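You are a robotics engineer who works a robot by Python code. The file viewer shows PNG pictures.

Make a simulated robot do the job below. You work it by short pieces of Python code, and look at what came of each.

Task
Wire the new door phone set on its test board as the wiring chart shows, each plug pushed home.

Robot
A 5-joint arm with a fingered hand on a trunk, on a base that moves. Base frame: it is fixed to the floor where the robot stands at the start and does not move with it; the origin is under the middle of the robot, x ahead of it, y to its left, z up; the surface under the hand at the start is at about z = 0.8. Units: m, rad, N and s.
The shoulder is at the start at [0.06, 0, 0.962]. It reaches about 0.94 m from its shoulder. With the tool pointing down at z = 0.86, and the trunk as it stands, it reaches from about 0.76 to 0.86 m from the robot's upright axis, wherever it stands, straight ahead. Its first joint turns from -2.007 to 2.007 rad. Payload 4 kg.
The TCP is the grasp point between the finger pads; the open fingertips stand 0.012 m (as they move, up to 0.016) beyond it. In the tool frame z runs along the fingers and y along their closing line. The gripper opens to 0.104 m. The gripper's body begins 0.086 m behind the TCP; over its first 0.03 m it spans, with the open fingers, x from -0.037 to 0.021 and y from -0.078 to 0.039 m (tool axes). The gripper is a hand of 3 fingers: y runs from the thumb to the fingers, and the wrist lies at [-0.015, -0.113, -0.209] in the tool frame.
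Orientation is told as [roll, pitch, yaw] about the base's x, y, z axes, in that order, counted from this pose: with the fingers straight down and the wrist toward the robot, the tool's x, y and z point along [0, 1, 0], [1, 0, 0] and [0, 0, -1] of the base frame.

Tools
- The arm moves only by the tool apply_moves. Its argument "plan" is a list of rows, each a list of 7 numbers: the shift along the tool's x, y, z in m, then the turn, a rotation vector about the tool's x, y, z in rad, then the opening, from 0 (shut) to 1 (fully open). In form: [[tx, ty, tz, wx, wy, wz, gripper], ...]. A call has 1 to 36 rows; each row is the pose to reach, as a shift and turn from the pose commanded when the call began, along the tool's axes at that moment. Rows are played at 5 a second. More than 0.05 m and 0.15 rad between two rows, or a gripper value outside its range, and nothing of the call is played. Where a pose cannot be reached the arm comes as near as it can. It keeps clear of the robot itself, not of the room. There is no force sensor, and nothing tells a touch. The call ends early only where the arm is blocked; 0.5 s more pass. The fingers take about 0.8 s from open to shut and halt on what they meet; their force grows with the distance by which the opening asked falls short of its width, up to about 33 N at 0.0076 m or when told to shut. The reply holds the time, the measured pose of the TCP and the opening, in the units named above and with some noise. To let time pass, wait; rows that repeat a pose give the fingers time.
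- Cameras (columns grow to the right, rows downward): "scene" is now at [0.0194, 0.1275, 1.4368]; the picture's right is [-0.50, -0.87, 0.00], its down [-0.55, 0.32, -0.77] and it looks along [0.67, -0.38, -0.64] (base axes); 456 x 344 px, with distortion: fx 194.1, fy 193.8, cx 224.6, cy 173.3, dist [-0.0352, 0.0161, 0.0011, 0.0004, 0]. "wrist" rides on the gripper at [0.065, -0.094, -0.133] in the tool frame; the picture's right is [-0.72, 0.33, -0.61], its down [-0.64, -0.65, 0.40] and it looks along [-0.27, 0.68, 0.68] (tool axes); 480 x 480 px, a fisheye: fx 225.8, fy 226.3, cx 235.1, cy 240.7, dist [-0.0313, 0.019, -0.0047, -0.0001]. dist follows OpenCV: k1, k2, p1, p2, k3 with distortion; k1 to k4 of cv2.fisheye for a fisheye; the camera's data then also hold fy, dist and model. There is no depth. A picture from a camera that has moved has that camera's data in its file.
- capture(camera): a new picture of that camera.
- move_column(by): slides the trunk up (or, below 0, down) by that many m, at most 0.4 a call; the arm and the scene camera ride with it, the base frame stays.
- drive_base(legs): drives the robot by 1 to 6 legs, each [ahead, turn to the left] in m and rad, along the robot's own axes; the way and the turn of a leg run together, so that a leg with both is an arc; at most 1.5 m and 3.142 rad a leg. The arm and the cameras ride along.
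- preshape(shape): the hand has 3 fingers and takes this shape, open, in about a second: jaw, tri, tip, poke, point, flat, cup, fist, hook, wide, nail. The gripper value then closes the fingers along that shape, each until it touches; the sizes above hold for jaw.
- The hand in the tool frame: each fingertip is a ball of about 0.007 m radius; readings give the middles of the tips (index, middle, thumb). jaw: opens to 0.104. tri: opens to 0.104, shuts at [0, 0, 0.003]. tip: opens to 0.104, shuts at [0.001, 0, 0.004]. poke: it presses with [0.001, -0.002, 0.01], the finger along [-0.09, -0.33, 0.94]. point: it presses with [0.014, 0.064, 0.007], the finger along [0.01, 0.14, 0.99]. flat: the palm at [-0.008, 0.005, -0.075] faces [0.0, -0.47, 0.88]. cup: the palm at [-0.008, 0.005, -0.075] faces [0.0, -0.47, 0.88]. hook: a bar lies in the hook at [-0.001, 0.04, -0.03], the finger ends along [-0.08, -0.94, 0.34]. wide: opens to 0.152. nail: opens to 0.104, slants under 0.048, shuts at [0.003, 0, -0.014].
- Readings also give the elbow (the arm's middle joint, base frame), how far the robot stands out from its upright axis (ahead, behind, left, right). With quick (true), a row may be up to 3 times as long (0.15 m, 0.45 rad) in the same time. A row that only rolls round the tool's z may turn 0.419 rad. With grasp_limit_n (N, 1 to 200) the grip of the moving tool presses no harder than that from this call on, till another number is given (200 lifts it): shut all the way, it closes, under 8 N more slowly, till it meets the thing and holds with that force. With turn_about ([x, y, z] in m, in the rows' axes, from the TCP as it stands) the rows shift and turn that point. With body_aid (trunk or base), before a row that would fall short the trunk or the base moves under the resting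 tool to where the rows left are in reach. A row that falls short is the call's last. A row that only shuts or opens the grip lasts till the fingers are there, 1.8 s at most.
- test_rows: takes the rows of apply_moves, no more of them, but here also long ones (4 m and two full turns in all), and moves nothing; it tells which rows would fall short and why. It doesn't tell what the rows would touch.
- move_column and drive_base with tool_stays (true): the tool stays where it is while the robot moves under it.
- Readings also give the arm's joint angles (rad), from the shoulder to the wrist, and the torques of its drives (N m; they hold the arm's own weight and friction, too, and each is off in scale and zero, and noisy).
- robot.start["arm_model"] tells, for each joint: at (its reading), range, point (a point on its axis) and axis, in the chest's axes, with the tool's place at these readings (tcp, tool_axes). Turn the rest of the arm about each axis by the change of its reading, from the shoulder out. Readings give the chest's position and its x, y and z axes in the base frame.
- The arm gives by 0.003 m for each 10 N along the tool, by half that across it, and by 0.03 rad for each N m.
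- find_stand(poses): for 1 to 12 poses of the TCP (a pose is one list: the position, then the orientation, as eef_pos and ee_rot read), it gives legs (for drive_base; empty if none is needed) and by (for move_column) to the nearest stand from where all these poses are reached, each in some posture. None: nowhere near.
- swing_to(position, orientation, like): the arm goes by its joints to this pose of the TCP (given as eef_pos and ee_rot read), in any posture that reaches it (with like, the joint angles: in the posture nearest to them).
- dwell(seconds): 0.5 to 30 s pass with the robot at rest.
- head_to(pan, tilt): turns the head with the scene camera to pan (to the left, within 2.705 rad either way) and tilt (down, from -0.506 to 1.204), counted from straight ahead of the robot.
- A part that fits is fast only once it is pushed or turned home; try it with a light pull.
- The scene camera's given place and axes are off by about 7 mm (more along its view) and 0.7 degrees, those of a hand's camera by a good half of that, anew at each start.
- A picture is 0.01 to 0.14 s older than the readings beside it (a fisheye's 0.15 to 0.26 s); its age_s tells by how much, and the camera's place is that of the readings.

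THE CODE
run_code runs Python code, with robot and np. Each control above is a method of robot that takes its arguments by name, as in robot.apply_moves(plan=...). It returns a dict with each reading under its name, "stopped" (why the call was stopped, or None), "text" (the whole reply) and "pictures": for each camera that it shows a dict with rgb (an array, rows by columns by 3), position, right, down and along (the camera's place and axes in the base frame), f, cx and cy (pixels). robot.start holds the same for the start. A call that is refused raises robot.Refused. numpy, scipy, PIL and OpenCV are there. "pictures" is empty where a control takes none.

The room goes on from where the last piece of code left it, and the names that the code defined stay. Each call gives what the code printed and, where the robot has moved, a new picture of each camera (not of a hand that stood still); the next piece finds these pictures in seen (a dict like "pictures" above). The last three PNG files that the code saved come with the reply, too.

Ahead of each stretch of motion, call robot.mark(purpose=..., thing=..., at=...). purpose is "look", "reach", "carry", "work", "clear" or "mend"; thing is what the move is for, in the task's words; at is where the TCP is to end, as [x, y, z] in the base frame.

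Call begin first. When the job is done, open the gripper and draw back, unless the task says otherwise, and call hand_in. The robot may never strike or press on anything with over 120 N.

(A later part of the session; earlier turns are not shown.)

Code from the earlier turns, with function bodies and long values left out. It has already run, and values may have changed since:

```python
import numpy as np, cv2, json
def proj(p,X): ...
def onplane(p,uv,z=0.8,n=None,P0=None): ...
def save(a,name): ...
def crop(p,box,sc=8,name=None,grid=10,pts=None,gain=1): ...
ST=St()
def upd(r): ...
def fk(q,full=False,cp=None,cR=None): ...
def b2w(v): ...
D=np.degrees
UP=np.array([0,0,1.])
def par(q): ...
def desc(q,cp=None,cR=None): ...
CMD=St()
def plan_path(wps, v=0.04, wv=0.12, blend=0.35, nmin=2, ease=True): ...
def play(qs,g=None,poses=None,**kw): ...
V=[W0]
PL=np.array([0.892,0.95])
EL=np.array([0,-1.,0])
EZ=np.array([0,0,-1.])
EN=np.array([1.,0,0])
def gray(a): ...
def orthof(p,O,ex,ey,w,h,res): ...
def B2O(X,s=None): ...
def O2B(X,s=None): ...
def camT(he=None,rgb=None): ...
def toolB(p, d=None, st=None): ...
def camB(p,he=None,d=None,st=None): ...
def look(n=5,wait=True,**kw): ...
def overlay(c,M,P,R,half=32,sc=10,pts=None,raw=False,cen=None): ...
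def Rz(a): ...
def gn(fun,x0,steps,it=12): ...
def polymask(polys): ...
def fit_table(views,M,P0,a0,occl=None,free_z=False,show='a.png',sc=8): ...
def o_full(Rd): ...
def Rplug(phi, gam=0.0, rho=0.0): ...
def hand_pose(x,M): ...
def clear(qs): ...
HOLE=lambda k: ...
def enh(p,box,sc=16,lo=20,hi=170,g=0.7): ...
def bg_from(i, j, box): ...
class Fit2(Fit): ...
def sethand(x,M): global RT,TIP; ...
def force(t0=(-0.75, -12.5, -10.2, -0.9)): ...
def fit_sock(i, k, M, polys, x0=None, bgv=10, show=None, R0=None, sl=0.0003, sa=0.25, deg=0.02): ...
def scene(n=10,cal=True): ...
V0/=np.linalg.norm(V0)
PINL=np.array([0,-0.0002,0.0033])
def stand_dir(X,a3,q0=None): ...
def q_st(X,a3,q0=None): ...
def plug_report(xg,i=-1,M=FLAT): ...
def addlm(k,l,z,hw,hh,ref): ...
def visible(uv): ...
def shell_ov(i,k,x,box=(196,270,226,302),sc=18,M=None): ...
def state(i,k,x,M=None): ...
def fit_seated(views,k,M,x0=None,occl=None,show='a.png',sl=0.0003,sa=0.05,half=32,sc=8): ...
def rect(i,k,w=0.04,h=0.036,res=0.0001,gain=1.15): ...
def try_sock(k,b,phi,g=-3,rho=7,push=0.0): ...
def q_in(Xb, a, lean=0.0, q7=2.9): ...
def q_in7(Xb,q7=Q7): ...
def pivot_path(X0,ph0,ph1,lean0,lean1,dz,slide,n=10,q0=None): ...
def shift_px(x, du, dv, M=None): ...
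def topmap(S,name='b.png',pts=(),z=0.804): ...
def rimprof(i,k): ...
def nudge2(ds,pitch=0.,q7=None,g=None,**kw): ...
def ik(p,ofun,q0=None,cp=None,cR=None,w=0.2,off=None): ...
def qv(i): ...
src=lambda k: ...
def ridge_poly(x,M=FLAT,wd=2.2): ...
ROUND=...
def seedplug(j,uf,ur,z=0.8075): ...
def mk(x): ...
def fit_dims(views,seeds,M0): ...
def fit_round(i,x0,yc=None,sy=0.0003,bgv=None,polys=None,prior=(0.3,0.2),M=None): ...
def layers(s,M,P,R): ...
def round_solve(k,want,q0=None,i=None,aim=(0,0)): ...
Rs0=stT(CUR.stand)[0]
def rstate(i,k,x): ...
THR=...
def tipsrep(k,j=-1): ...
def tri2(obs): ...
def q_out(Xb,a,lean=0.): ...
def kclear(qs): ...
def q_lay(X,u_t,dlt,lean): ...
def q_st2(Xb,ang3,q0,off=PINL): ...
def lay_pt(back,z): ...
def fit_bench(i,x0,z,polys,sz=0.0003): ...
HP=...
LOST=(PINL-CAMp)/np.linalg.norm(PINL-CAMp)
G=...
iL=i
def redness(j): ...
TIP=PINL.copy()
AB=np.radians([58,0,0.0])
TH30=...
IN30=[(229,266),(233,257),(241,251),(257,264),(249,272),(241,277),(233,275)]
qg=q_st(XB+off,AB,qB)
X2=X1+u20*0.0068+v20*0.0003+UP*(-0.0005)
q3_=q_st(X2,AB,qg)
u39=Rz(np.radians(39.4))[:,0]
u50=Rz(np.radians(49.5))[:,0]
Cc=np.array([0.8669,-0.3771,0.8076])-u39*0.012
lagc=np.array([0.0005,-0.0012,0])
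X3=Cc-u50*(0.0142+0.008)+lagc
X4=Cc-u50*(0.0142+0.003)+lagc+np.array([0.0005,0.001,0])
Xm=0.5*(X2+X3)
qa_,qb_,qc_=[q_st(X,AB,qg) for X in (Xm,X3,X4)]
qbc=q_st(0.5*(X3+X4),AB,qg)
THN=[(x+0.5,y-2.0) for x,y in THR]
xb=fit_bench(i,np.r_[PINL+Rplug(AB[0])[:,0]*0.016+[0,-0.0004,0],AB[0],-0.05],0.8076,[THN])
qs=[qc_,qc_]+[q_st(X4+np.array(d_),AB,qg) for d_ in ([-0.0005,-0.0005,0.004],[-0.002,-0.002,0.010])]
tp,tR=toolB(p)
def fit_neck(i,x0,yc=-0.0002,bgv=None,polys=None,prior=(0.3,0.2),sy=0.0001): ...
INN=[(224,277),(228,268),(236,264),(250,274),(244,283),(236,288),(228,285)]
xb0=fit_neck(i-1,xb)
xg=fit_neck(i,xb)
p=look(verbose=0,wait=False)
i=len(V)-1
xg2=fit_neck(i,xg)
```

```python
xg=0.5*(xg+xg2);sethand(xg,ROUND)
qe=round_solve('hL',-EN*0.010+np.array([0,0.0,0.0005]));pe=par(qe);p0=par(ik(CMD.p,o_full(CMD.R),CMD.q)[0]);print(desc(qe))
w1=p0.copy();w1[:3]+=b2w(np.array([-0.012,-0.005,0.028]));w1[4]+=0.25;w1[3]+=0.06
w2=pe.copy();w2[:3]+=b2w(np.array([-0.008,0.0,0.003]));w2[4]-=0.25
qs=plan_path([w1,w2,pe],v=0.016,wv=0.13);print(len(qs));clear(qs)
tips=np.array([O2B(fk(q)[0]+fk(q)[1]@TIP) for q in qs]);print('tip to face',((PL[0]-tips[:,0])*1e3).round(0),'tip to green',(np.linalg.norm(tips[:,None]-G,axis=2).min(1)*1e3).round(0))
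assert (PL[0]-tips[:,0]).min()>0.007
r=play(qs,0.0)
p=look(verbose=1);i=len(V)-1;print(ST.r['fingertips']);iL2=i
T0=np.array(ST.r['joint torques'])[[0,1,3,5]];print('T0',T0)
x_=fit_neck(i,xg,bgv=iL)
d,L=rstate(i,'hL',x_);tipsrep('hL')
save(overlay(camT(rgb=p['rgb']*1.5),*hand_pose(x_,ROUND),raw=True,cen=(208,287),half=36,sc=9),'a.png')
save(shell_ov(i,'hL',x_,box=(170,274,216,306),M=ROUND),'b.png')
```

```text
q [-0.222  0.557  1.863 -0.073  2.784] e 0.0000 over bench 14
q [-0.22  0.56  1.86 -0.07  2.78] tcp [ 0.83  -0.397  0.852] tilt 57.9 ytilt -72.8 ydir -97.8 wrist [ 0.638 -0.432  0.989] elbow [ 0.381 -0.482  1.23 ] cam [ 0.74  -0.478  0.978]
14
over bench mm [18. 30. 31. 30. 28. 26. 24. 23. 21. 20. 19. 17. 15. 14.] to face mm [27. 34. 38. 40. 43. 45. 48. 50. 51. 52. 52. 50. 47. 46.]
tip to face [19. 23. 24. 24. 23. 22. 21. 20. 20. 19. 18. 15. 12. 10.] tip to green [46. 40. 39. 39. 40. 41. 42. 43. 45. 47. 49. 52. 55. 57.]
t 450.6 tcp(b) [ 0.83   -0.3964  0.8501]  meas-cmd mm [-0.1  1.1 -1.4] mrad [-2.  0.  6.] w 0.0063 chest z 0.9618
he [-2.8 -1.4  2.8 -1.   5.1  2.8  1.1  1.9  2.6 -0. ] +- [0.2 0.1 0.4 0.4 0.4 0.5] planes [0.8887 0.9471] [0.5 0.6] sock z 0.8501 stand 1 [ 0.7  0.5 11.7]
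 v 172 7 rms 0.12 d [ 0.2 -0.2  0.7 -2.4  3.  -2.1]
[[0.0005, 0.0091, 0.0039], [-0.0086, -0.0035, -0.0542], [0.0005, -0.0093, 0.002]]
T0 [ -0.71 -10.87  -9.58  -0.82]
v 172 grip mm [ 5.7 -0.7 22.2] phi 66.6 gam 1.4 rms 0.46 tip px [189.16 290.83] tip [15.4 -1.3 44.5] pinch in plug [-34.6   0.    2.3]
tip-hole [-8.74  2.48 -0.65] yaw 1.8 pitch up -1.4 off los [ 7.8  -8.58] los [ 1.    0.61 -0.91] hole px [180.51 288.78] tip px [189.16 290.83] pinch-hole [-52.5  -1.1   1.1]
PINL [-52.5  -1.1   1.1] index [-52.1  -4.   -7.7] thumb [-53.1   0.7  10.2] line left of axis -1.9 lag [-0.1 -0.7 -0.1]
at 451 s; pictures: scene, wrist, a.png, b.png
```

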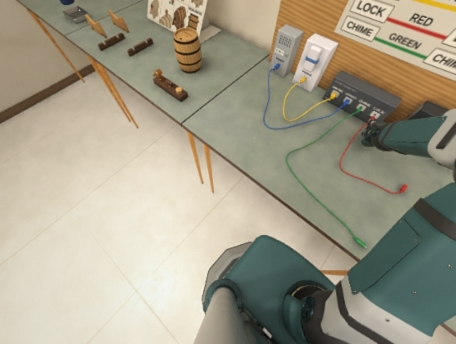

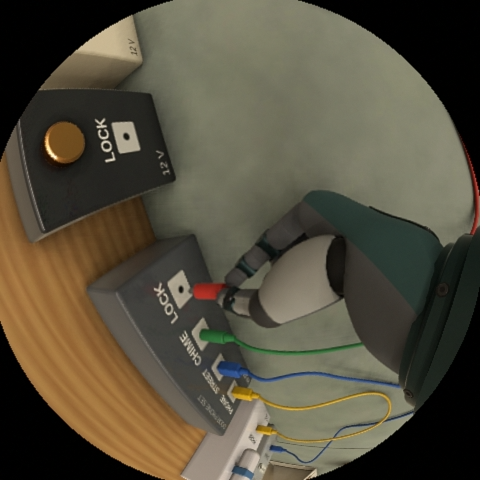

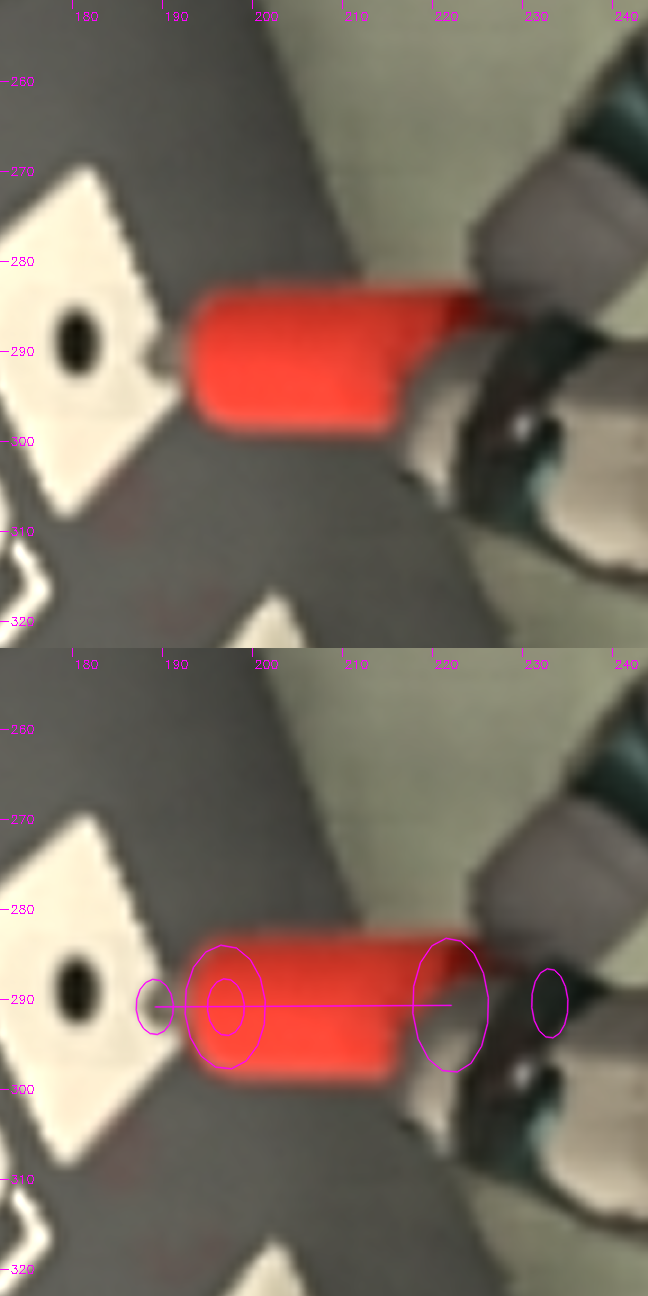

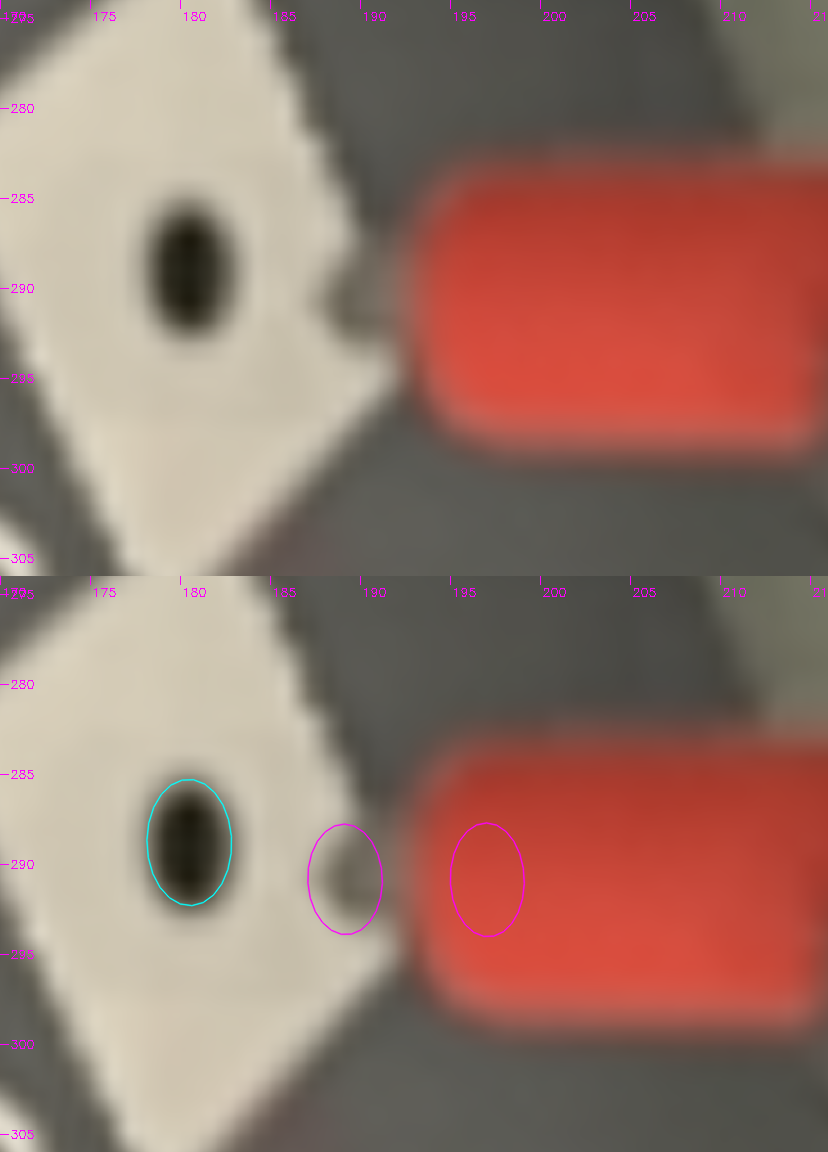

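```python
def fit_neck(i,x0,yc=-0.0002,bgv=None,polys=None,prior=(0.3,0.2),sy=0.0001,s0=None,ss=0.0001):
    M=ROUND;c=camT(rgb=V[i]['rgb']);x=np.array(x0[:5],float);occ=polymask(polys or [THN,INN]);f6=lambda x:np.r_[x,0]
    def con(x):
        _,Pt,Rt=hand_pose(f6(x),M);s=(PINL-Pt)@Rt[:,0];return np.r_[4*((Pt+Rt[:,0]*s)[1]-yc)/sy,0 if s0 is None else 4*(-s-s0)/ss]
    for rep_ in range(2):
        f=Fit2(c,*hand_pose(f6(x),M),occl=occ,margin=3);f.setup(*hand_pose(f6(x),M),bg=None if bgv is None else bg_from(i,bgv,f.box))
        x,e=gn(lambda x:np.r_[f.res(*hand_pose(f6(x),M)),con(x),4*(x[3:5]-np.array(x0[3:5]))/prior],x,[3e-4]*3+[0.015,0.015],it=12)
    x=f6(x);_,Pt,Rt=hand_pose(x,M);tip=Pt+Rt[:,0]*M['Ls']
    print('v',i,'grip mm',(x[:3]*1e3).round(1),'phi %.1f gam %.1f'%tuple(D(x[3:5])),'rms %.2f'%e,'tip px',proj(c,tip)[0].round(2),'tip',(tip*1e3).round(1),'pinch in plug',((PINL-Pt)@Rt*1e3).round(1))
    return x
for s0 in (0.0325,0.0333,0.034):
    for j,bg in ((171,None),(172,iL)):
        x_=fit_neck(j,xg,bgv=bg,s0=s0,ss=0.00003)
    rstate(172,'hL',x_)
save(np.hstack([enh(V[j],(180,268,245,310),sc=10,lo=0,hi=170) for j in (171,172)]),'a.png')
for j in (169,171,172):
    rr=redness(j);o=[]
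    for x in (200,206,212):
        col=rr[272:306,x];top=np.percentile(col,80);k=np.argmax(col>top/2);a=272+k-1+(top/2-col[k-1])/(col[k]-col[k-1]);k=len(col)-1-np.argmax(col[::-1]>top/2);b=272+k+(col[k]-top/2)/(col[k]-col[k+1]);o.append((round(float(a),2),round(float(b),2),round(float(b-a),2)))
    print(j,o)
```

```text
v 171 grip mm [ 6.2 -1.3 19.8] phi 62.3 gam 3.7 rms 0.34 tip px [188.18 290.01] tip [17.5 -2.9 41.2] pinch in plug [-32.5   0.    2.2]
v 172 grip mm [ 5.9 -1.4 19.8] phi 64.5 gam 3.8 rms 0.48 tip px [188.87 290.93] tip [16.4 -3.  41.7] pinch in plug [-32.5  -0.    1.8]
tip-hole [-10.73   1.     1.67] yaw 0.5 pitch up 1.4 off los [ 7.54 -8.07] los [ 1.    0.61 -0.91] hole px [180.51 288.78] tip px [188.87 290.93] pinch-hole [-52.5  -1.1   1.1]
v 171 grip mm [ 6.2 -0.9 20.6] phi 64.7 gam 2.2 rms 0.34 tip px [188.83 290.  ] tip [16.6 -1.8 42.6] pinch in plug [-33.3  -0.    1.8]
v 172 grip mm [ 5.8 -1.1 20.7] phi 65.6 gam 2.8 rms 0.47 tip px [189.08 290.9 ] tip [15.9 -2.3 42.8] pinch in plug [-33.3  -0.    1.9]
tip-hole [-9.96  1.66  0.67] yaw 1.2 pitch up 0.1 off los [ 7.72 -8.37] los [ 1.    0.61 -0.91] hole px [180.51 288.78] tip px [189.08 290.9 ] pinch-hole [-52.5  -1.1   1.1]
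v 171 grip mm [ 6.  -0.6 21.5] phi 64.7 gam 1.3 rms 0.36 tip px [188.87 289.76] tip [16.4 -1.2 43.4] pinch in plug [-34.    0.    2.4]
v 172 grip mm [ 5.8 -0.9 21.5] phi 66.2 gam 2.1 rms 0.45 tip px [189.1 290.9] tip [15.6 -1.8 43.7] pinch in plug [-34.    0.    2.1]
tip-hole [-9.3   2.11 -0.  ] yaw 1.6 pitch up -0.7 off los [ 7.77 -8.44] los [ 1.    0.61 -0.91] hole px [180.51 288.78] tip px [189.1 290.9] pinch-hole [-52.5  -1.1   1.1]
169 [(277.84, 292.53, 14.7), (278.49, 293.55, 15.06), (279.3, 294.58, 15.28)]
171 [(282.83, 297.34, 14.51), (282.82, 297.64, 14.83), (282.67, 297.89, 15.22)]
172 [(283.58, 298.64, 15.06), (283.48, 298.81, 15.33), (283.26, 298.91, 15.65)]
at 451 s; pictures: a.png
```

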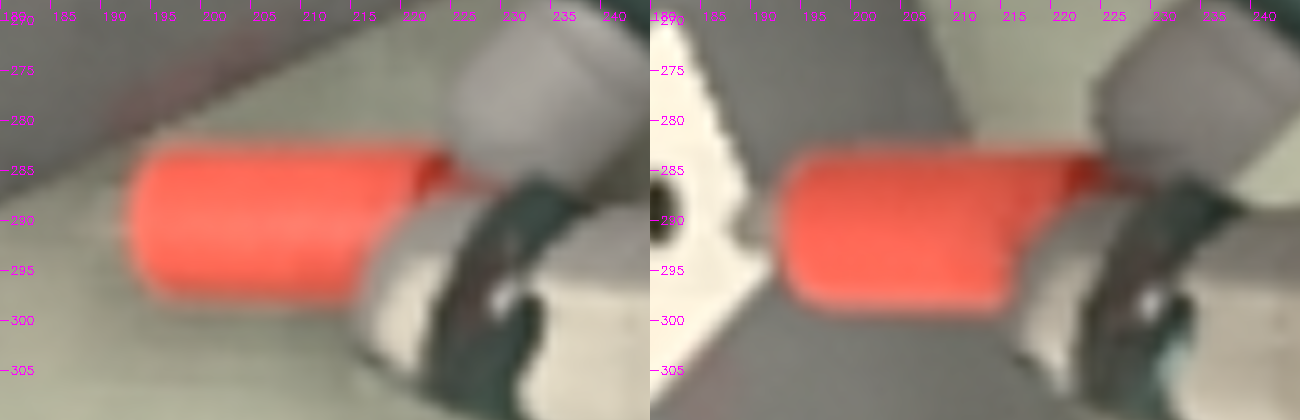

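```python
xg=fit_neck(172,xg,bgv=iL,s0=0.033,ss=0.00003);d,L=rstate(172,'hL',xg)
robot.mark(purpose='work',thing='second red plug into hub LOCK',at=list(map(float,CMD.p+b2w(EN*0.019))))
r=nudge2(np.array([[3.0,-1.2,-0.5],[6.0,-1.5,-0.8],[8.0,-1.4,-0.8],[8.7,-1.3,-0.8]])*1e-3,g=0.0)
p=look(verbose=0);i=len(V)-1
d,L=rstate(i,'hL',xg);print(force(T0),ST.r['fingertips']);tipsrep('hL')
x_=fit_neck(i,xg,bgv=iL2,s0=0.033,ss=0.00003);rstate(i,'hL',x_);sethand(xg,ROUND)
save(shell_ov(i,'hL',x_,box=(176,276,212,304),sc=20,M=ROUND),'b.png')
```

```text
v 172 grip mm [ 5.9 -1.2 20.4] phi 65.2 gam 3.2 rms 0.47 tip px [188.97 290.92] tip [16.1 -2.6 42.4] pinch in plug [-33.   -0.    1.8]
tip-hole [-10.24   1.39   1.08] yaw 1.0 pitch up 0.6 off los [ 7.63 -8.21] los [ 1.    0.61 -0.91] hole px [180.51 288.78] tip px [188.97 290.92] pinch-hole [-52.5  -1.1   1.1]
t 452.2 tcp(b) [ 0.8371 -0.3984  0.8508]  meas-cmd mm [-1.6  0.2  0.1] mrad [-1.  0.  4.] w 0.0063 chest z 0.9618
tip-hole [-2.37 -0.78 -0.29] yaw 0.7 pitch up 0.7 off los [ 0.78 -2.54] los [ 1.    0.66 -0.94] hole px [187.09 291.81] tip px [188.96 290.93] pinch-hole [-44.7  -3.   -0.3]
[-0.1  0.   0.2] [[0.0005, 0.0091, 0.0039], [-0.0086, -0.0035, -0.0542], [0.0005, -0.0093, 0.002]]
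PINL [-44.7  -3.   -0.3] index [-44.3  -5.9  -9.1] thumb [-45.2  -1.3   8.7] line left of axis -3.4 lag [0.7 0.2 0.5]
v 173 grip mm [ 5.6 -1.2 20.6] phi 63.6 gam 3.3 rms 0.52 tip px [188.75 290.77] tip [16.4 -2.6 42.3] pinch in plug [-33.   -0.    2.7]
tip-hole [-2.32 -1.03 -0.18] yaw -0.8 pitch up 1.2 off los [ 0.5  -2.38] los [ 1.    0.66 -0.94] hole px [187.09 291.81] tip px [188.75 290.77] pinch-hole [-44.7  -3.   -0.3]
at 453 s; pictures: scene, wrist, b.png
```

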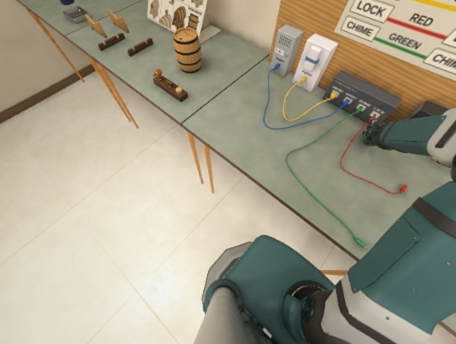

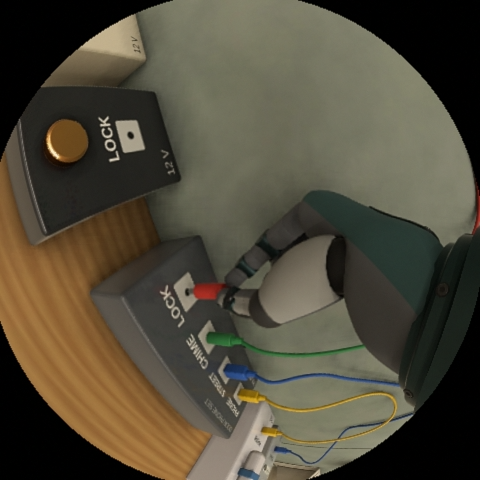

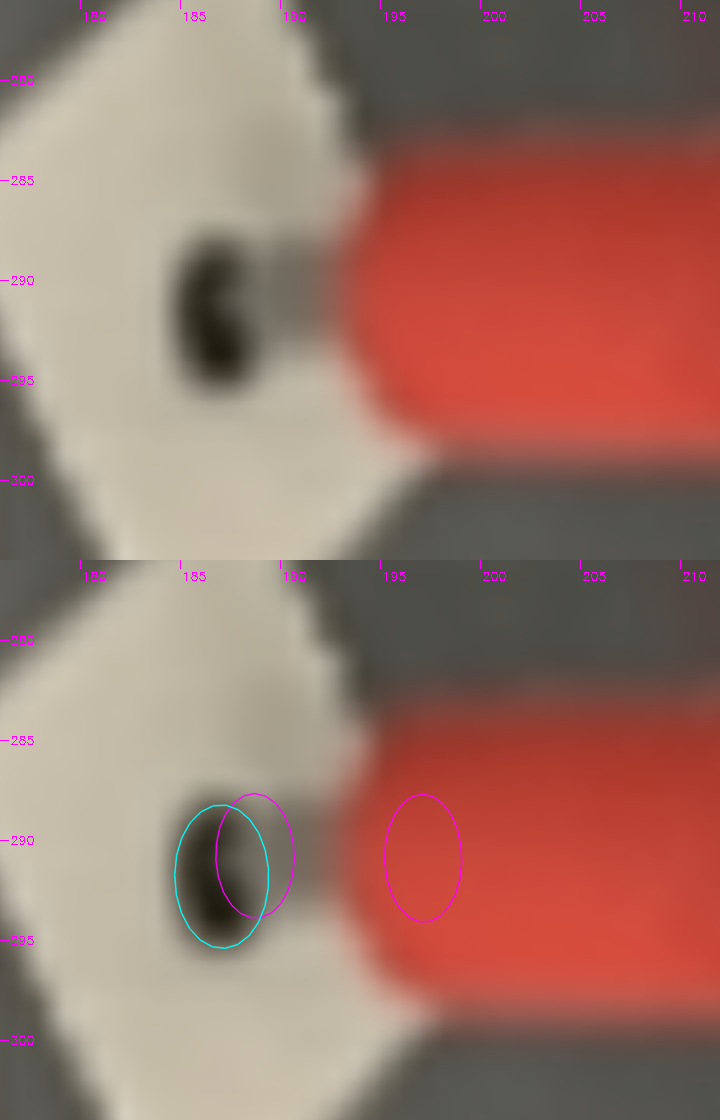

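```python
r=nudge2(np.array([[0.5,1.2,0.2],[1.8,1.1,0.2],[3.0,1.0,0.2],[4.0,1.0,0.2]])*1e-3,g=0.0)
p=look(verbose=0,free=False,wait=True);i=len(V)-1
d,L=rstate(i,'hL',xg);print(force(T0),ST.r['fingertips']);tipsrep('hL')
xk=fit_sock(i,'hL',ROUND,[THN,INN],x0=[0.0015,0,0,0,0,0],bgv=iL2,show=None,sl=0.0005)
x_=fit_neck(i,xg,bgv=iL2,s0=0.033,ss=0.00003)
save(shell_ov(i,'hL',x_,box=(180,276,236,304),sc=20,M=ROUND),'b.png')
```

```text
t 453.8 tcp(b) [ 0.842  -0.3978  0.8508]  meas-cmd mm [-0.8 -0.1 -0.1] mrad [-1.  2.  5.] w 0.0062 chest z 0.9618
tip-hole [ 1.54 -0.06 -0.09] yaw 0.6 pitch up 0.9 off los [-1.09  1.4 ] los [ 1.    0.67 -0.97] hole px [190.26 291.08] tip px [188.96 290.94] pinch-hole [-40.7  -2.3  -0.2]
[ 1.2  0.  -0.6] [[0.0009, 0.0061, 0.0028], [-0.0086, -0.0035, -0.0542], [0.0006, -0.0057, 0.0017]]
PINL [-40.7  -2.3  -0.2] index [-41.   -5.1  -5.9] thumb [-41.7  -1.8   5.4] line left of axis -3.2 lag [0.8 0.4 0.6]
v 174 depth 0.8 off l,z [0.2 0.1] roll,pitch(+down),yaw [-0.1  4.2 13. ] rms 1.42 pinch in plug [-30.8  -1.9  -6.9] pinch-hole [-39.9  -1.9   1.1]
v 174 grip mm [10.4 -1.7 19.1] phi 74.9 gam 4.9 rms 1.31 tip px [187.82 291.65] tip [16.7 -3.8 42.5] pinch in plug [-33.   -0.   -5.9]
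at 454 s; pictures: scene, wrist, b.png
```

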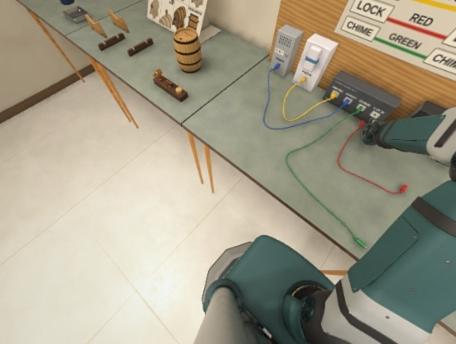

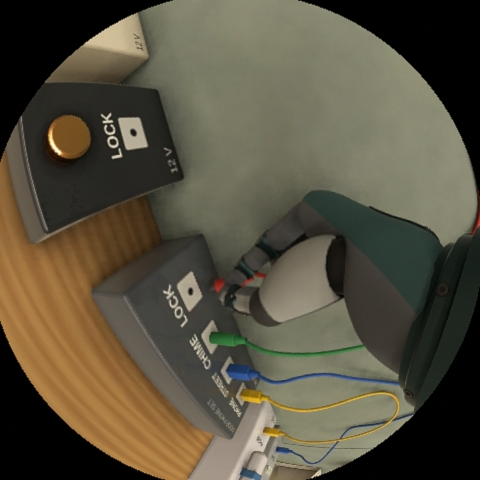

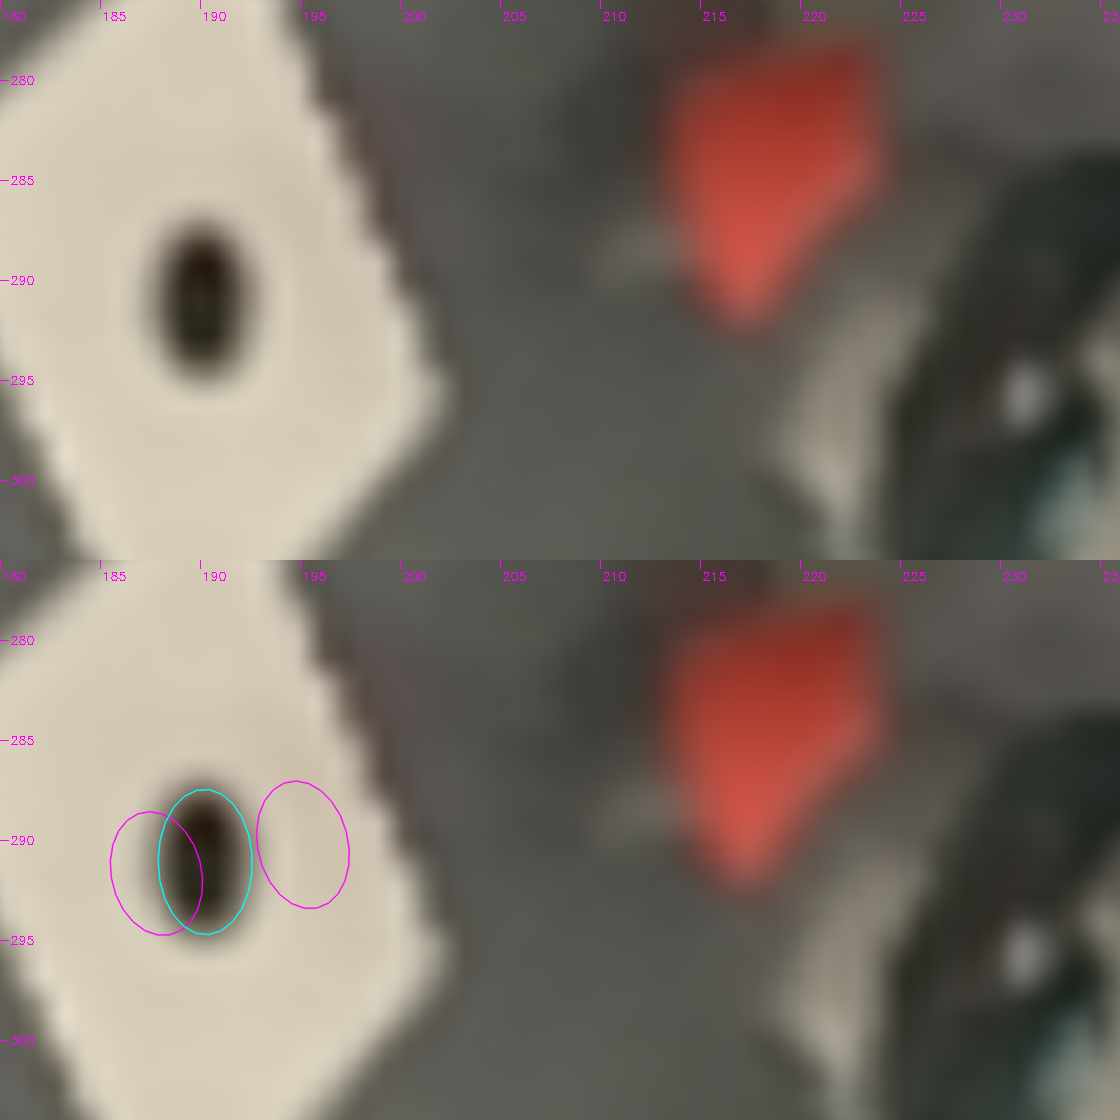

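```python
S=scene();topmap(S)
ims=[]
for j,bg in ((129,127),(151,149),(160,159),(161,159),(173,172)):
    k='hC' if j<140 else 'hL'
    a=orthof(camB(V[j]),HOLE(k),EL,EZ,0.026,0.022,0.0001)[0];b=orthof(camB(V[bg]),HOLE(k),EL,EZ,0.026,0.022,0.0001)[0]
    ra=gray(a)/np.maximum(gray(b),1);ra/=np.median(ra[:40]);im=np.clip((ra-0.7)/0.4,0,1)*255;im=np.ascontiguousarray(np.dstack([im]*3).astype(np.uint8));cv2.circle(im,(130,110),32,(0,255,255),1)
    ims.append(np.vstack([np.clip(a,0,255),im]))
save(np.hstack(ims),'a.png')
save(crop(camB(V[166]),(130,130,330,320),5,gain=1.6),'c.png')
```

```text
at 454 s; pictures: b.png, a.png, c.png
```

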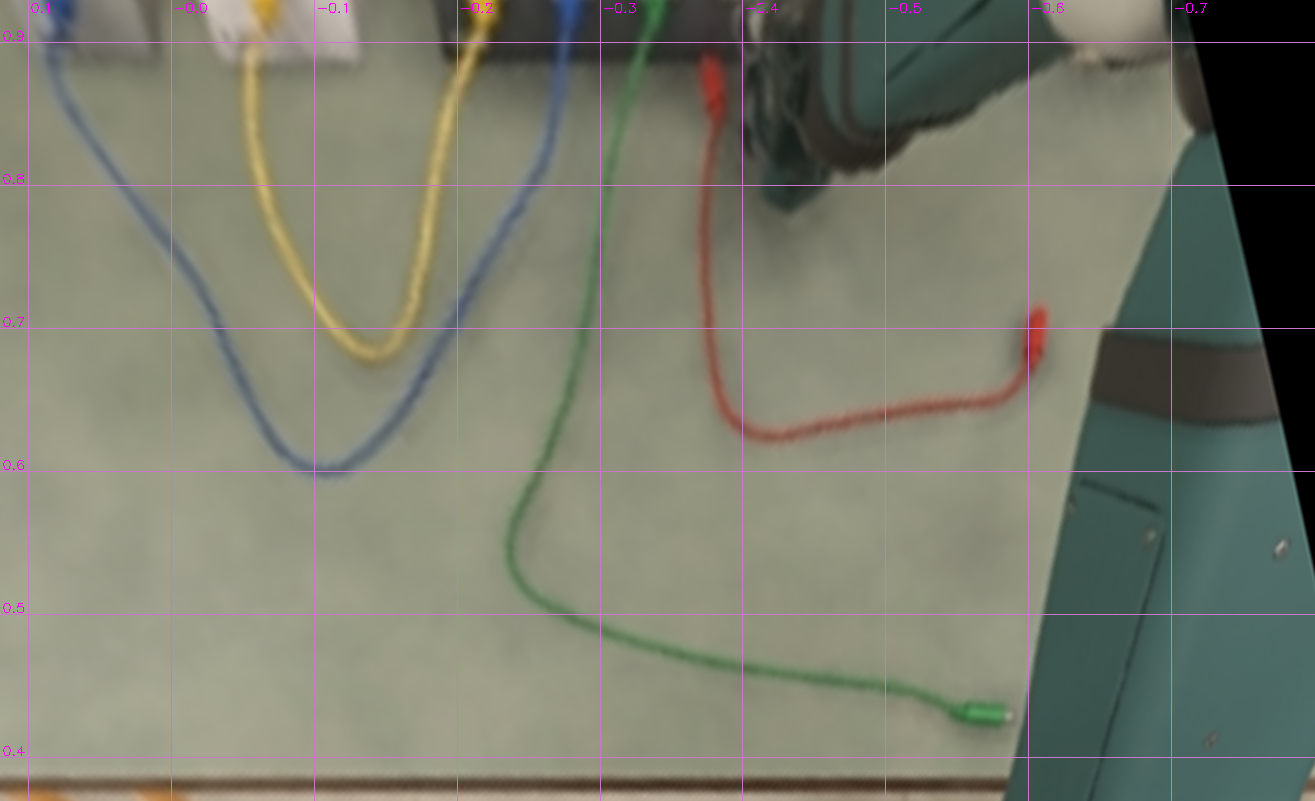

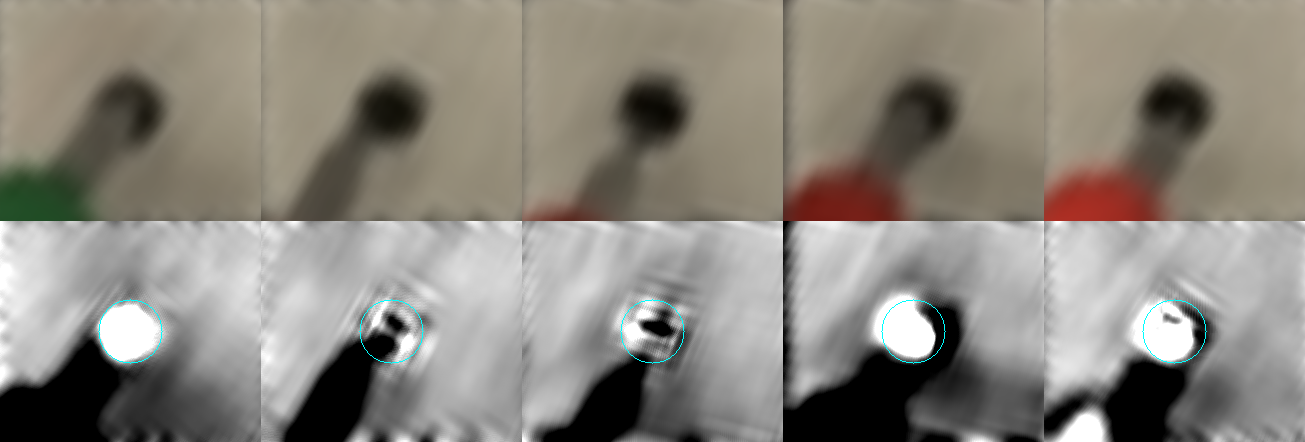

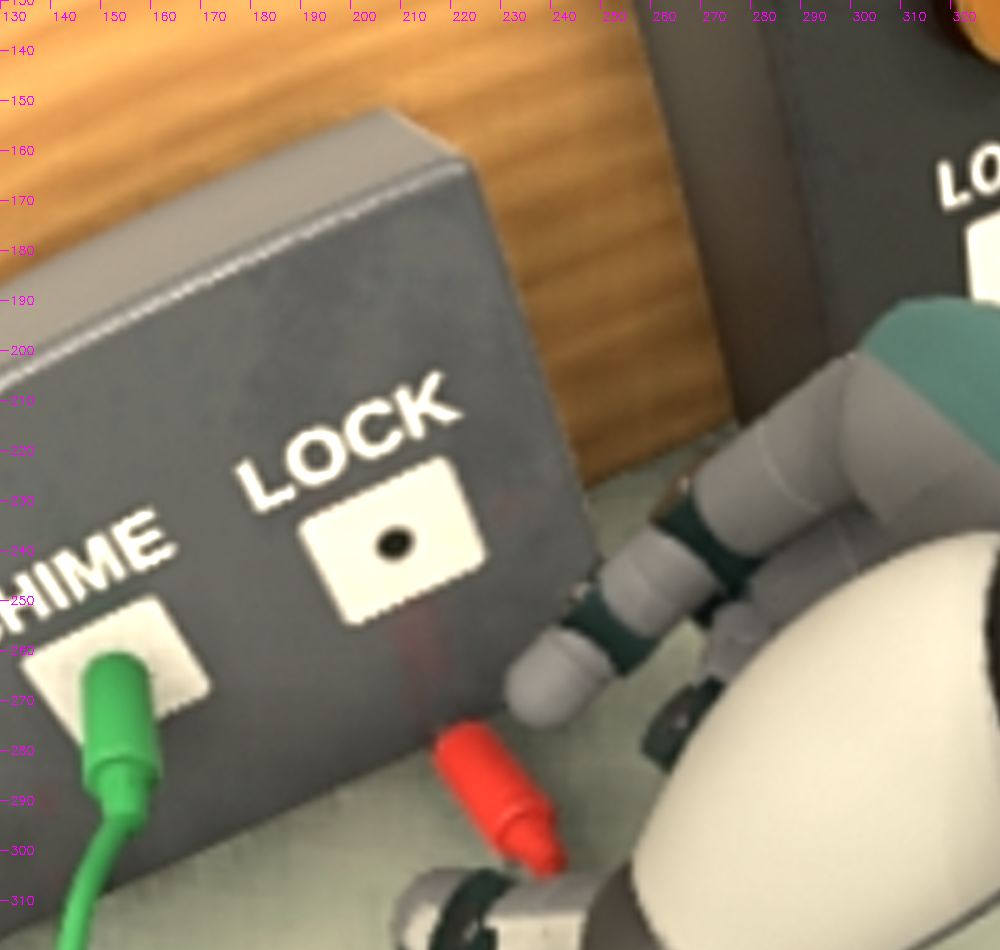

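```python
s_=[onplane(S,np.array([uv],float),n=UP,P0=np.array([0,0,0.808]))[0].round(4) for uv in ((363,121.5),)];print(s_)
RB8=(np.array([0.879,-0.378,0.807]),np.radians(13))
XB=RB8[0]-Rz(RB8[1])[:,0]*0.016;XB[2]=0.809
AB=np.radians([58,0,0.0]);qB=q_st(XB,AB,[0,0.6,2.0,-0.6,1.1])
Lb=Rs0@fk(qB)[1]@LOST
qlB=q_st(XB-Lb*0.024+UP*0.004,AB,qB);pl_=par(qlB);p0=par(ST.q)
w1=p0.copy();w1[:3]+=b2w(np.array([-0.003,0.004,0.0]));w1[4]-=0.6;w1[3]-=0.1
qs=plan_path([w1,pl_],v=0.025,wv=0.14);print(len(qs));clear(qs)
print('to green',[int(1e3*np.linalg.norm(O2B(fk(q)[0]+HP@fk(q)[1].T)[:,None]-G,axis=2).min()) for q in qs+[qB]])
robot.mark(purpose='mend',thing='second red plug: pick it up again from the bench',at=list(map(float,fk(qB)[0])))
r=play(qs,0.27)
p=look(verbose=1);i=len(V)-1
RB9=fit_table([i],ROUND,*RB8,occl={i:polymask([TH30,IN30])},show=None)
tp,tR=toolB(p);print((tp+tR@PINL-XB).round(4),'lag',((O2B(p['cp'])-tp)*1e3).round(1),ST.r['fingertips'])
im=orthof(camB(p),np.array([PL[0],-0.40,0.885]),EL,EZ,0.10,0.07,0.0001)[0];im=np.ascontiguousarray(np.clip(im*1.8,0,255).astype(np.uint8))
for z in np.arange(0.86,0.921,0.01): cv2.putText(im,'%.2f'%z,(2,int(350-(z-0.885)*1e4)+4),0,0.45,(0,255,255),1);cv2.line(im,(40,int(350-(z-0.885)*1e4)),(60,int(350-(z-0.885)*1e4)),(0,255,255),1)
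for l in np.arange(-0.44,-0.35,0.01): cv2.putText(im,'%.2f'%l,(int(500-(l+0.40)*1e4),690),0,0.45,(0,255,255),1);cv2.line(im,(int(500-(l+0.40)*1e4),660),(int(500-(l+0.40)*1e4),680),(0,255,255),1)
save(im,'b.png')
```

```text
[array([ 0.8778, -0.3793,  0.808 ])]
13
over bench mm [13. 14. 16. 18. 19. 20. 21. 21. 23. 25. 26. 25. 24.] to face mm [34. 34. 34. 35. 35. 33. 31. 29. 27. 25. 24. 23. 22.]
to green [54, 51, 48, 45, 42, 39, 37, 35, 33, 32, 33, 34, 35, 48]
t 457.7 tcp(b) [ 0.8422 -0.3863  0.8313]  meas-cmd mm [-0.1  0.2 -0.6] mrad [ 1. -0.  4.] w 0.0287 chest z 0.9618
he [-2.8 -1.4  2.8 -0.9  5.1  2.8  1.1  1.9  2.6 -0. ] +- [0.2 0.1 0.4 0.4 0.4 0.5] planes [0.8887 0.9471] [0.5 0.5] sock z 0.8501 stand 1 [ 0.7  0.5 11.7]
 v 175 5 rms 0.05 d [-0.5  0.1  0.3  0.8  1.3  0.4]
plug front [ 0.88   -0.3756  0.807 ] dir 11.0 rms 0.47
[-0.0174  0.0001  0.0211] lag [ 0.6 -0.5  0.1] [[-0.0005, 0.0201, 0.004], [-0.0089, -0.0035, -0.0469], [0.0001, -0.0218, 0.0027]]
at 458 s; pictures: scene, wrist, b.png
```

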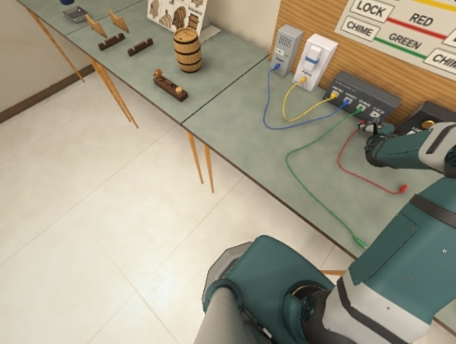

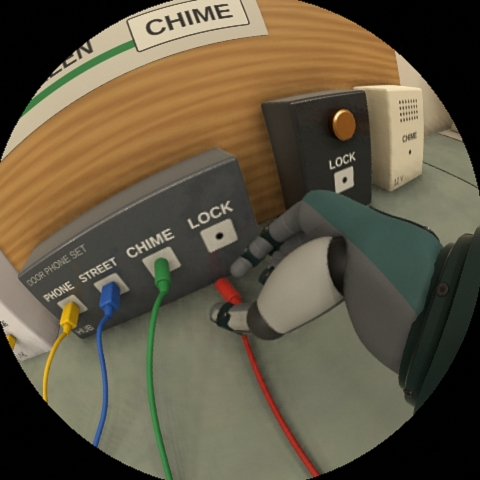

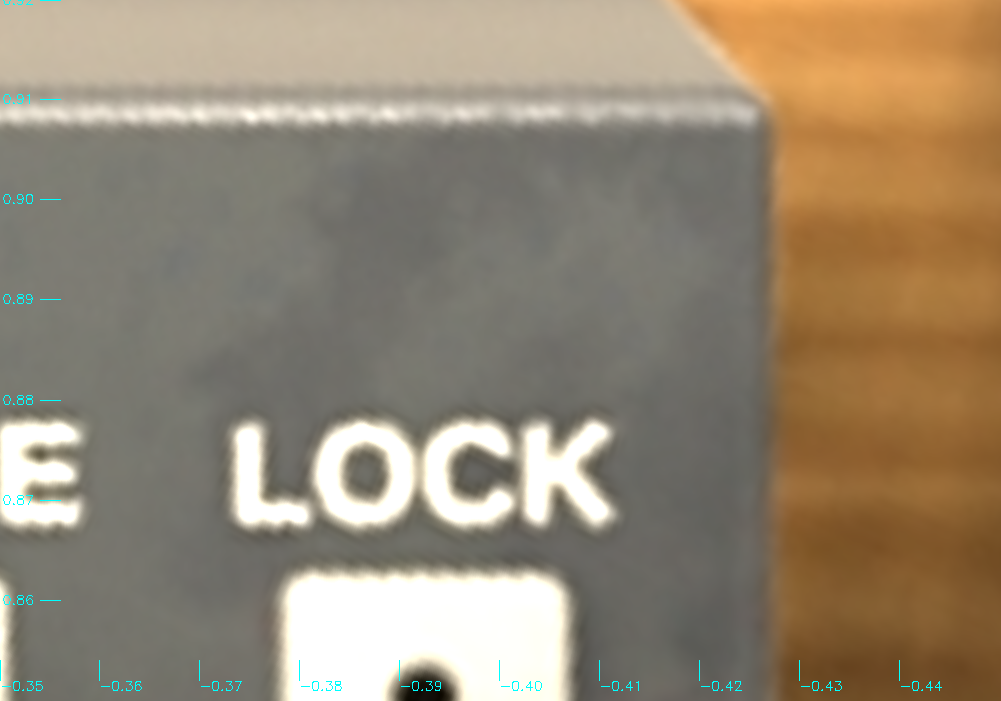

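```python
XB=np.array([0.8798,-0.3756,0.807])-Rz(RB9[1])[:,0]*0.0152+np.array([-0.0005,0.0004,0]);XB[2]=0.8078
qg=q_st(XB,AB,qB)
wm=par(qg);wm[:3]+=b2w(np.array([-0.001,0.0,0.018]))
qs=plan_path([wm,par(qg)],v=0.013,wv=0.1);print(len(qs));clear(qs)
r=play(qs+[qg],[0.265]*(len(qs)-1)+[0.26,0.0],grasp_limit_n=9)
p=look(verbose=0,wait=False);i=len(V)-1
tp,tR=toolB(p);t=p['tips'];print((tp+tR@PINL).round(4),XB.round(4),ST.r['fingertips'],ST.r['joint torques'])
xb=fit_bench(i,np.r_[0,-0.0006,0.0045,AB[0],-0.25],0.8076,[THR]);plug_report(xb,M=ROUND)
save(overlay(camT(rgb=p['rgb']*1.8),*hand_pose(xb,ROUND),raw=True),'a.png')
```

```text
5
over bench mm [23. 20. 12.  5.  2.] to face mm [18.  9.  5.  5.  4.]
t 460.1 tcp(b) [ 0.8594 -0.3825  0.8083]  meas-cmd mm [-0.6  0.3 -1.2] mrad [ 1. -0.  2.] w 0.0131 chest z 0.9619
[ 0.8638 -0.3778  0.8088] [ 0.8644 -0.3781  0.8078] [[0.0005, 0.0143, 0.0049], [-0.0089, -0.0035, -0.0469], [0.0008, -0.0161, 0.0022]] [-0.88, -10.51, 0.21, -6.53, 0.08, -0.49, 0.0]
v 176 grip mm [-0.2 -1.3  5.3] phi 58.1 gam -21.6 rms 0.46 tip px [207.86 279.71] pinch in plug [-16.   -1.6   1.3]
plug front [ 0.8771 -0.3686  0.8076] dir 29.0 pitch 0.0 roll 0.1 pinch [ 0.8638 -0.3778  0.8088] pinch in plug [-16.   -1.6   1.3]
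at 460 s; pictures: scene, wrist, a.png
```

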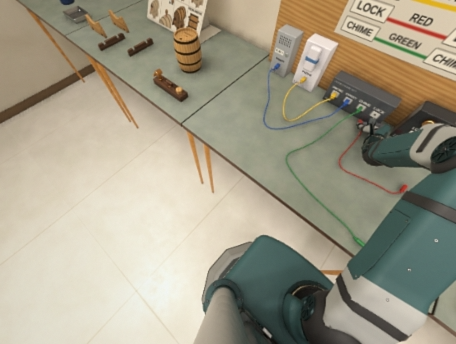

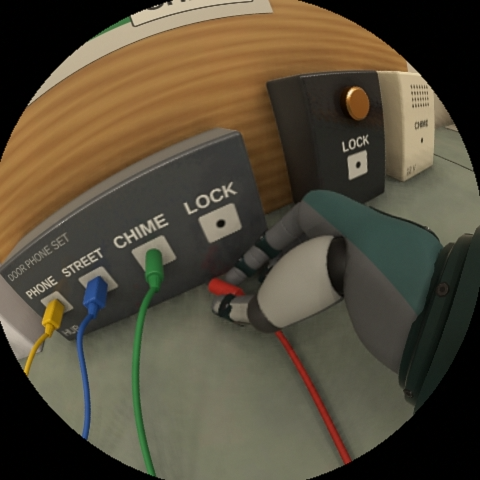

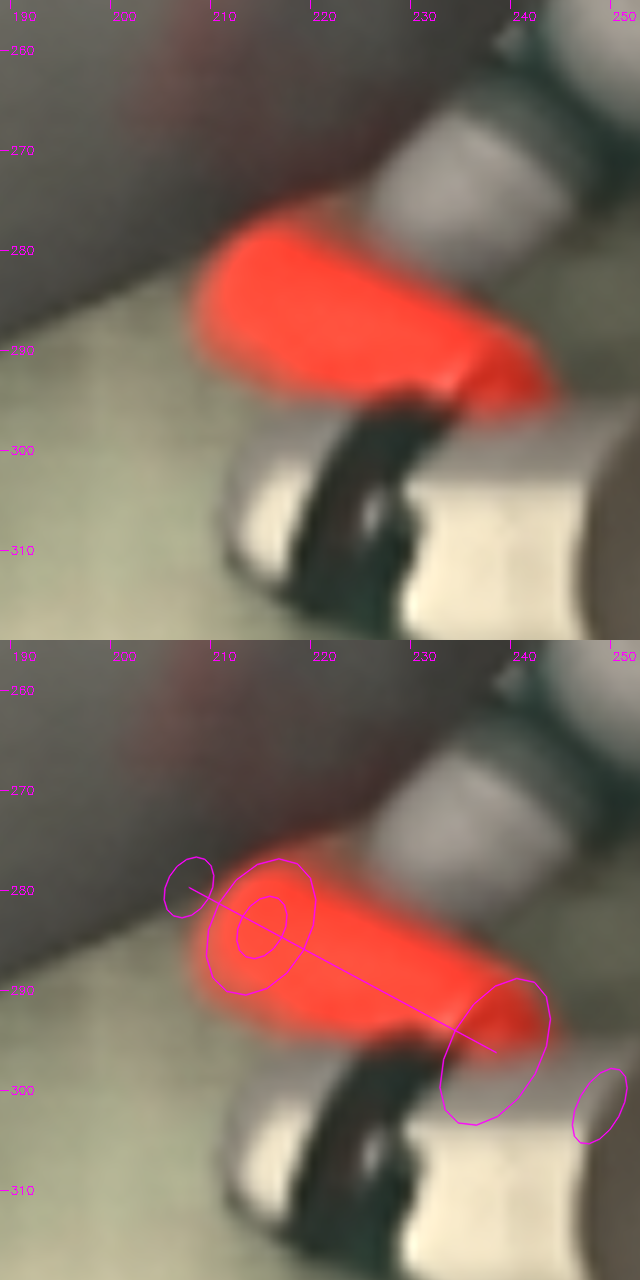

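```python
p=look(verbose=0,wait=True);i=len(V)-1
tp,tR=toolB(p);t=p['tips'];print((tp+tR@PINL).round(4),ST.r['fingertips'],ST.r['joint torques'])
xb=fit_bench(i,np.r_[0,-0.0006,0.0045,AB[0],-0.15],0.8076,[THR]);plug_report(xb,M=ROUND)
save(overlay(camT(rgb=p['rgb']*1.8),*hand_pose(xb,ROUND),raw=True),'a.png')
```

```text
[ 0.8637 -0.3777  0.8081] [[0.0007, 0.0097, 0.0022], [-0.0091, -0.0024, -0.0532], [0.0013, -0.0141, 0.002]] [-0.58, -11.4, 0.37, -8.18, 0.12, -0.78, 0.0]
v 177 grip mm [ 1.1 -2.1  6. ] phi 58.0 gam -8.3 rms 0.35 tip px [201.77 284.44] pinch in plug [-17.6  -2.3   0.5]
plug front [ 0.8751 -0.3642  0.8076] dir 42.3 pitch 0.0 roll 0.1 pinch [ 0.8637 -0.3777  0.8081] pinch in plug [-17.6  -2.3   0.5]
at 461 s; pictures: scene, wrist, a.png
```

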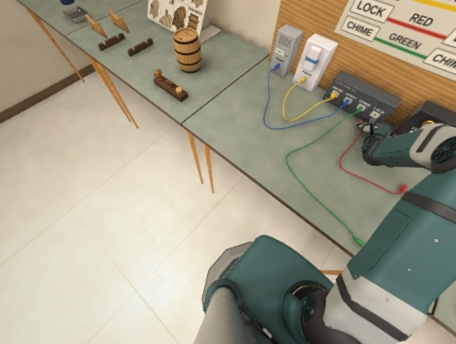

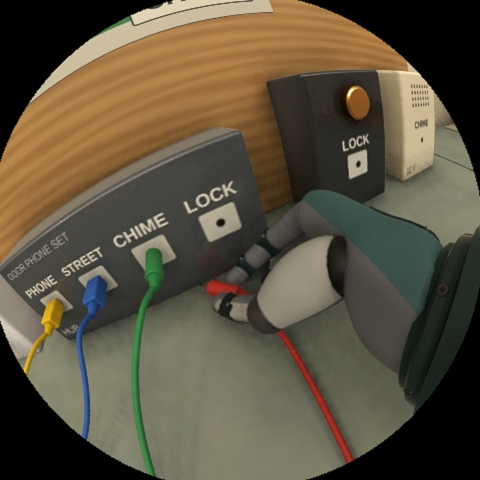

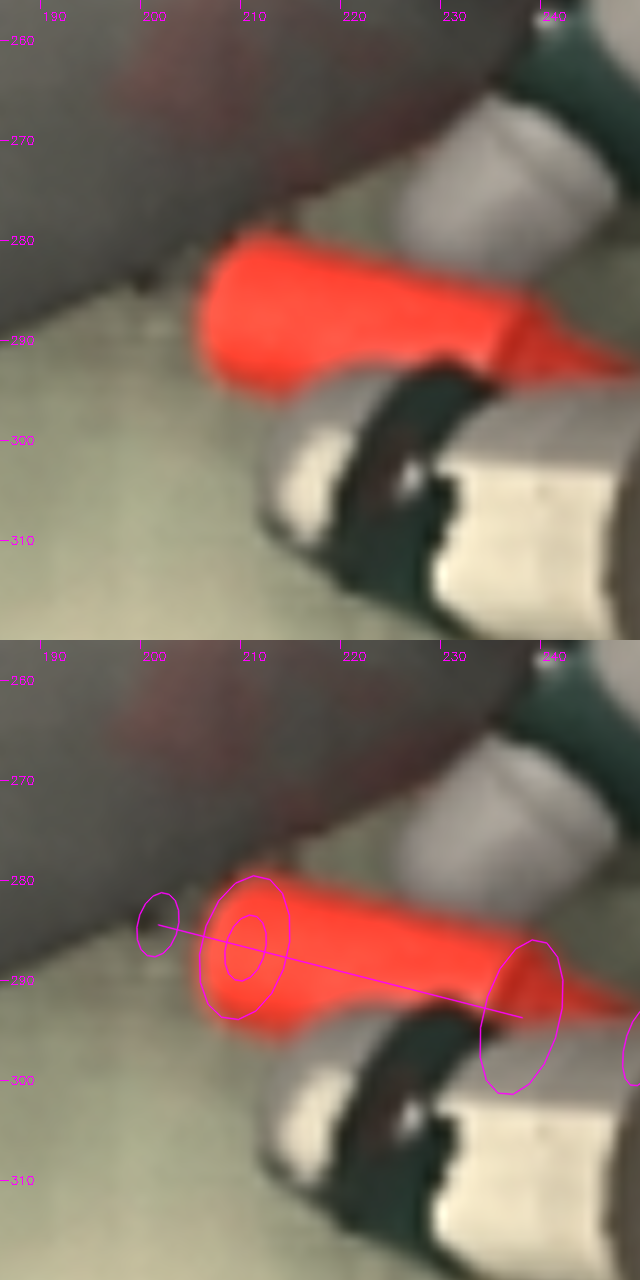

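```python
def cpt(x):
    _,Pt,Rt=hand_pose(x,ROUND);return Pt+Rt[:,0]*((PINL-Pt)@Rt[:,0])
xg=xb.copy();xg[:3]+=Rplug(xb[3])[:,2]*0.0012;CP=cpt(xg);sethand(xg,ROUND);print(CP)
AE=np.radians([58,0,12])
XE=np.array([0.8915,-0.385,0.916+0.003]);qE=q_st2(XE,AE,qg,off=CP);print(desc(qE),'V0 tilt %.1f'%D(np.arcsin((fk(qE)[1]@V0)[2])))
p0=par(ik(CMD.p,o_full(CMD.R),CMD.q)[0]);pe=par(qE)
w1=p0.copy();w1[:3]+=b2w(np.array([-0.012,-0.012,0.03]))
w2=pe.copy();w2[:3]+=b2w(np.array([-0.04,-0.006,0.010]))
w3=pe.copy();w3[:3]+=b2w(np.array([-0.002,0,0.007]))
qs=plan_path([w1,w2,w3,pe],v=0.02,wv=0.12,blend=0.25);print(len(qs))
def hubclear(X,rad=0):
    X=np.atleast_2d(X);dn=np.maximum(0.889-X[:,0],0);dz=np.maximum(X[:,2]-0.910,0);dl=np.maximum(-0.427-X[:,1],0);return np.sqrt(dn**2+dz**2+dl**2)-rad
for q in qs:
    P,R=fk(q);_,Pt,Rt=hand_pose(xg,ROUND);t=V[-1]['tips']
    print('tip %.0f front %.0f index %.0f thumb %.0f hand %.0f green %.0f'%tuple(1e3*v for v in(hubclear(O2B(P+R@TIP),0.003)[0],hubclear(O2B(P+R@Pt),0.006)[0],hubclear(O2B(P+R@t[0]),0.007)[0],hubclear(O2B(P+R@t[2]),0.008)[0],hubclear(O2B(P+HP[3:11]@R.T)).min(),np.linalg.norm(O2B(P+R@TIP)-G,axis=1).min()-0.009)))
```

```text
[ 0.00078372 -0.00249875  0.00320448]
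q [-0.16  0.61  1.75 -0.5   1.05] tcp [ 0.888 -0.392  0.921] tilt 58.0 ytilt 12.0 ydir -37.8 wrist [ 0.671 -0.458  0.993] elbow [ 0.397 -0.493  1.218] cam [ 0.747 -0.381  1.024] V0 tilt -10.4
10
tip 6 front 10 index 14 thumb 31 hand 27 green 34
tip 13 front 17 index 20 thumb 37 hand 33 green 27
tip 15 front 19 index 22 thumb 39 hand 36 green 26
tip 15 front 19 index 22 thumb 39 hand 38 green 32
tip 15 front 19 index 22 thumb 39 hand 39 green 45
tip 15 front 19 index 22 thumb 39 hand 39 green 61
tip 19 front 20 index 24 thumb 37 hand 41 green 77
tip 15 front 12 index 14 thumb 20 hand 29 green 76
tip 13 front 10 index 11 thumb 9 hand 24 green 75
tip 7 front 4 index 5 thumb 2 hand 18 green 70
at 461 s; pictures: none, as the robot has not moved
```

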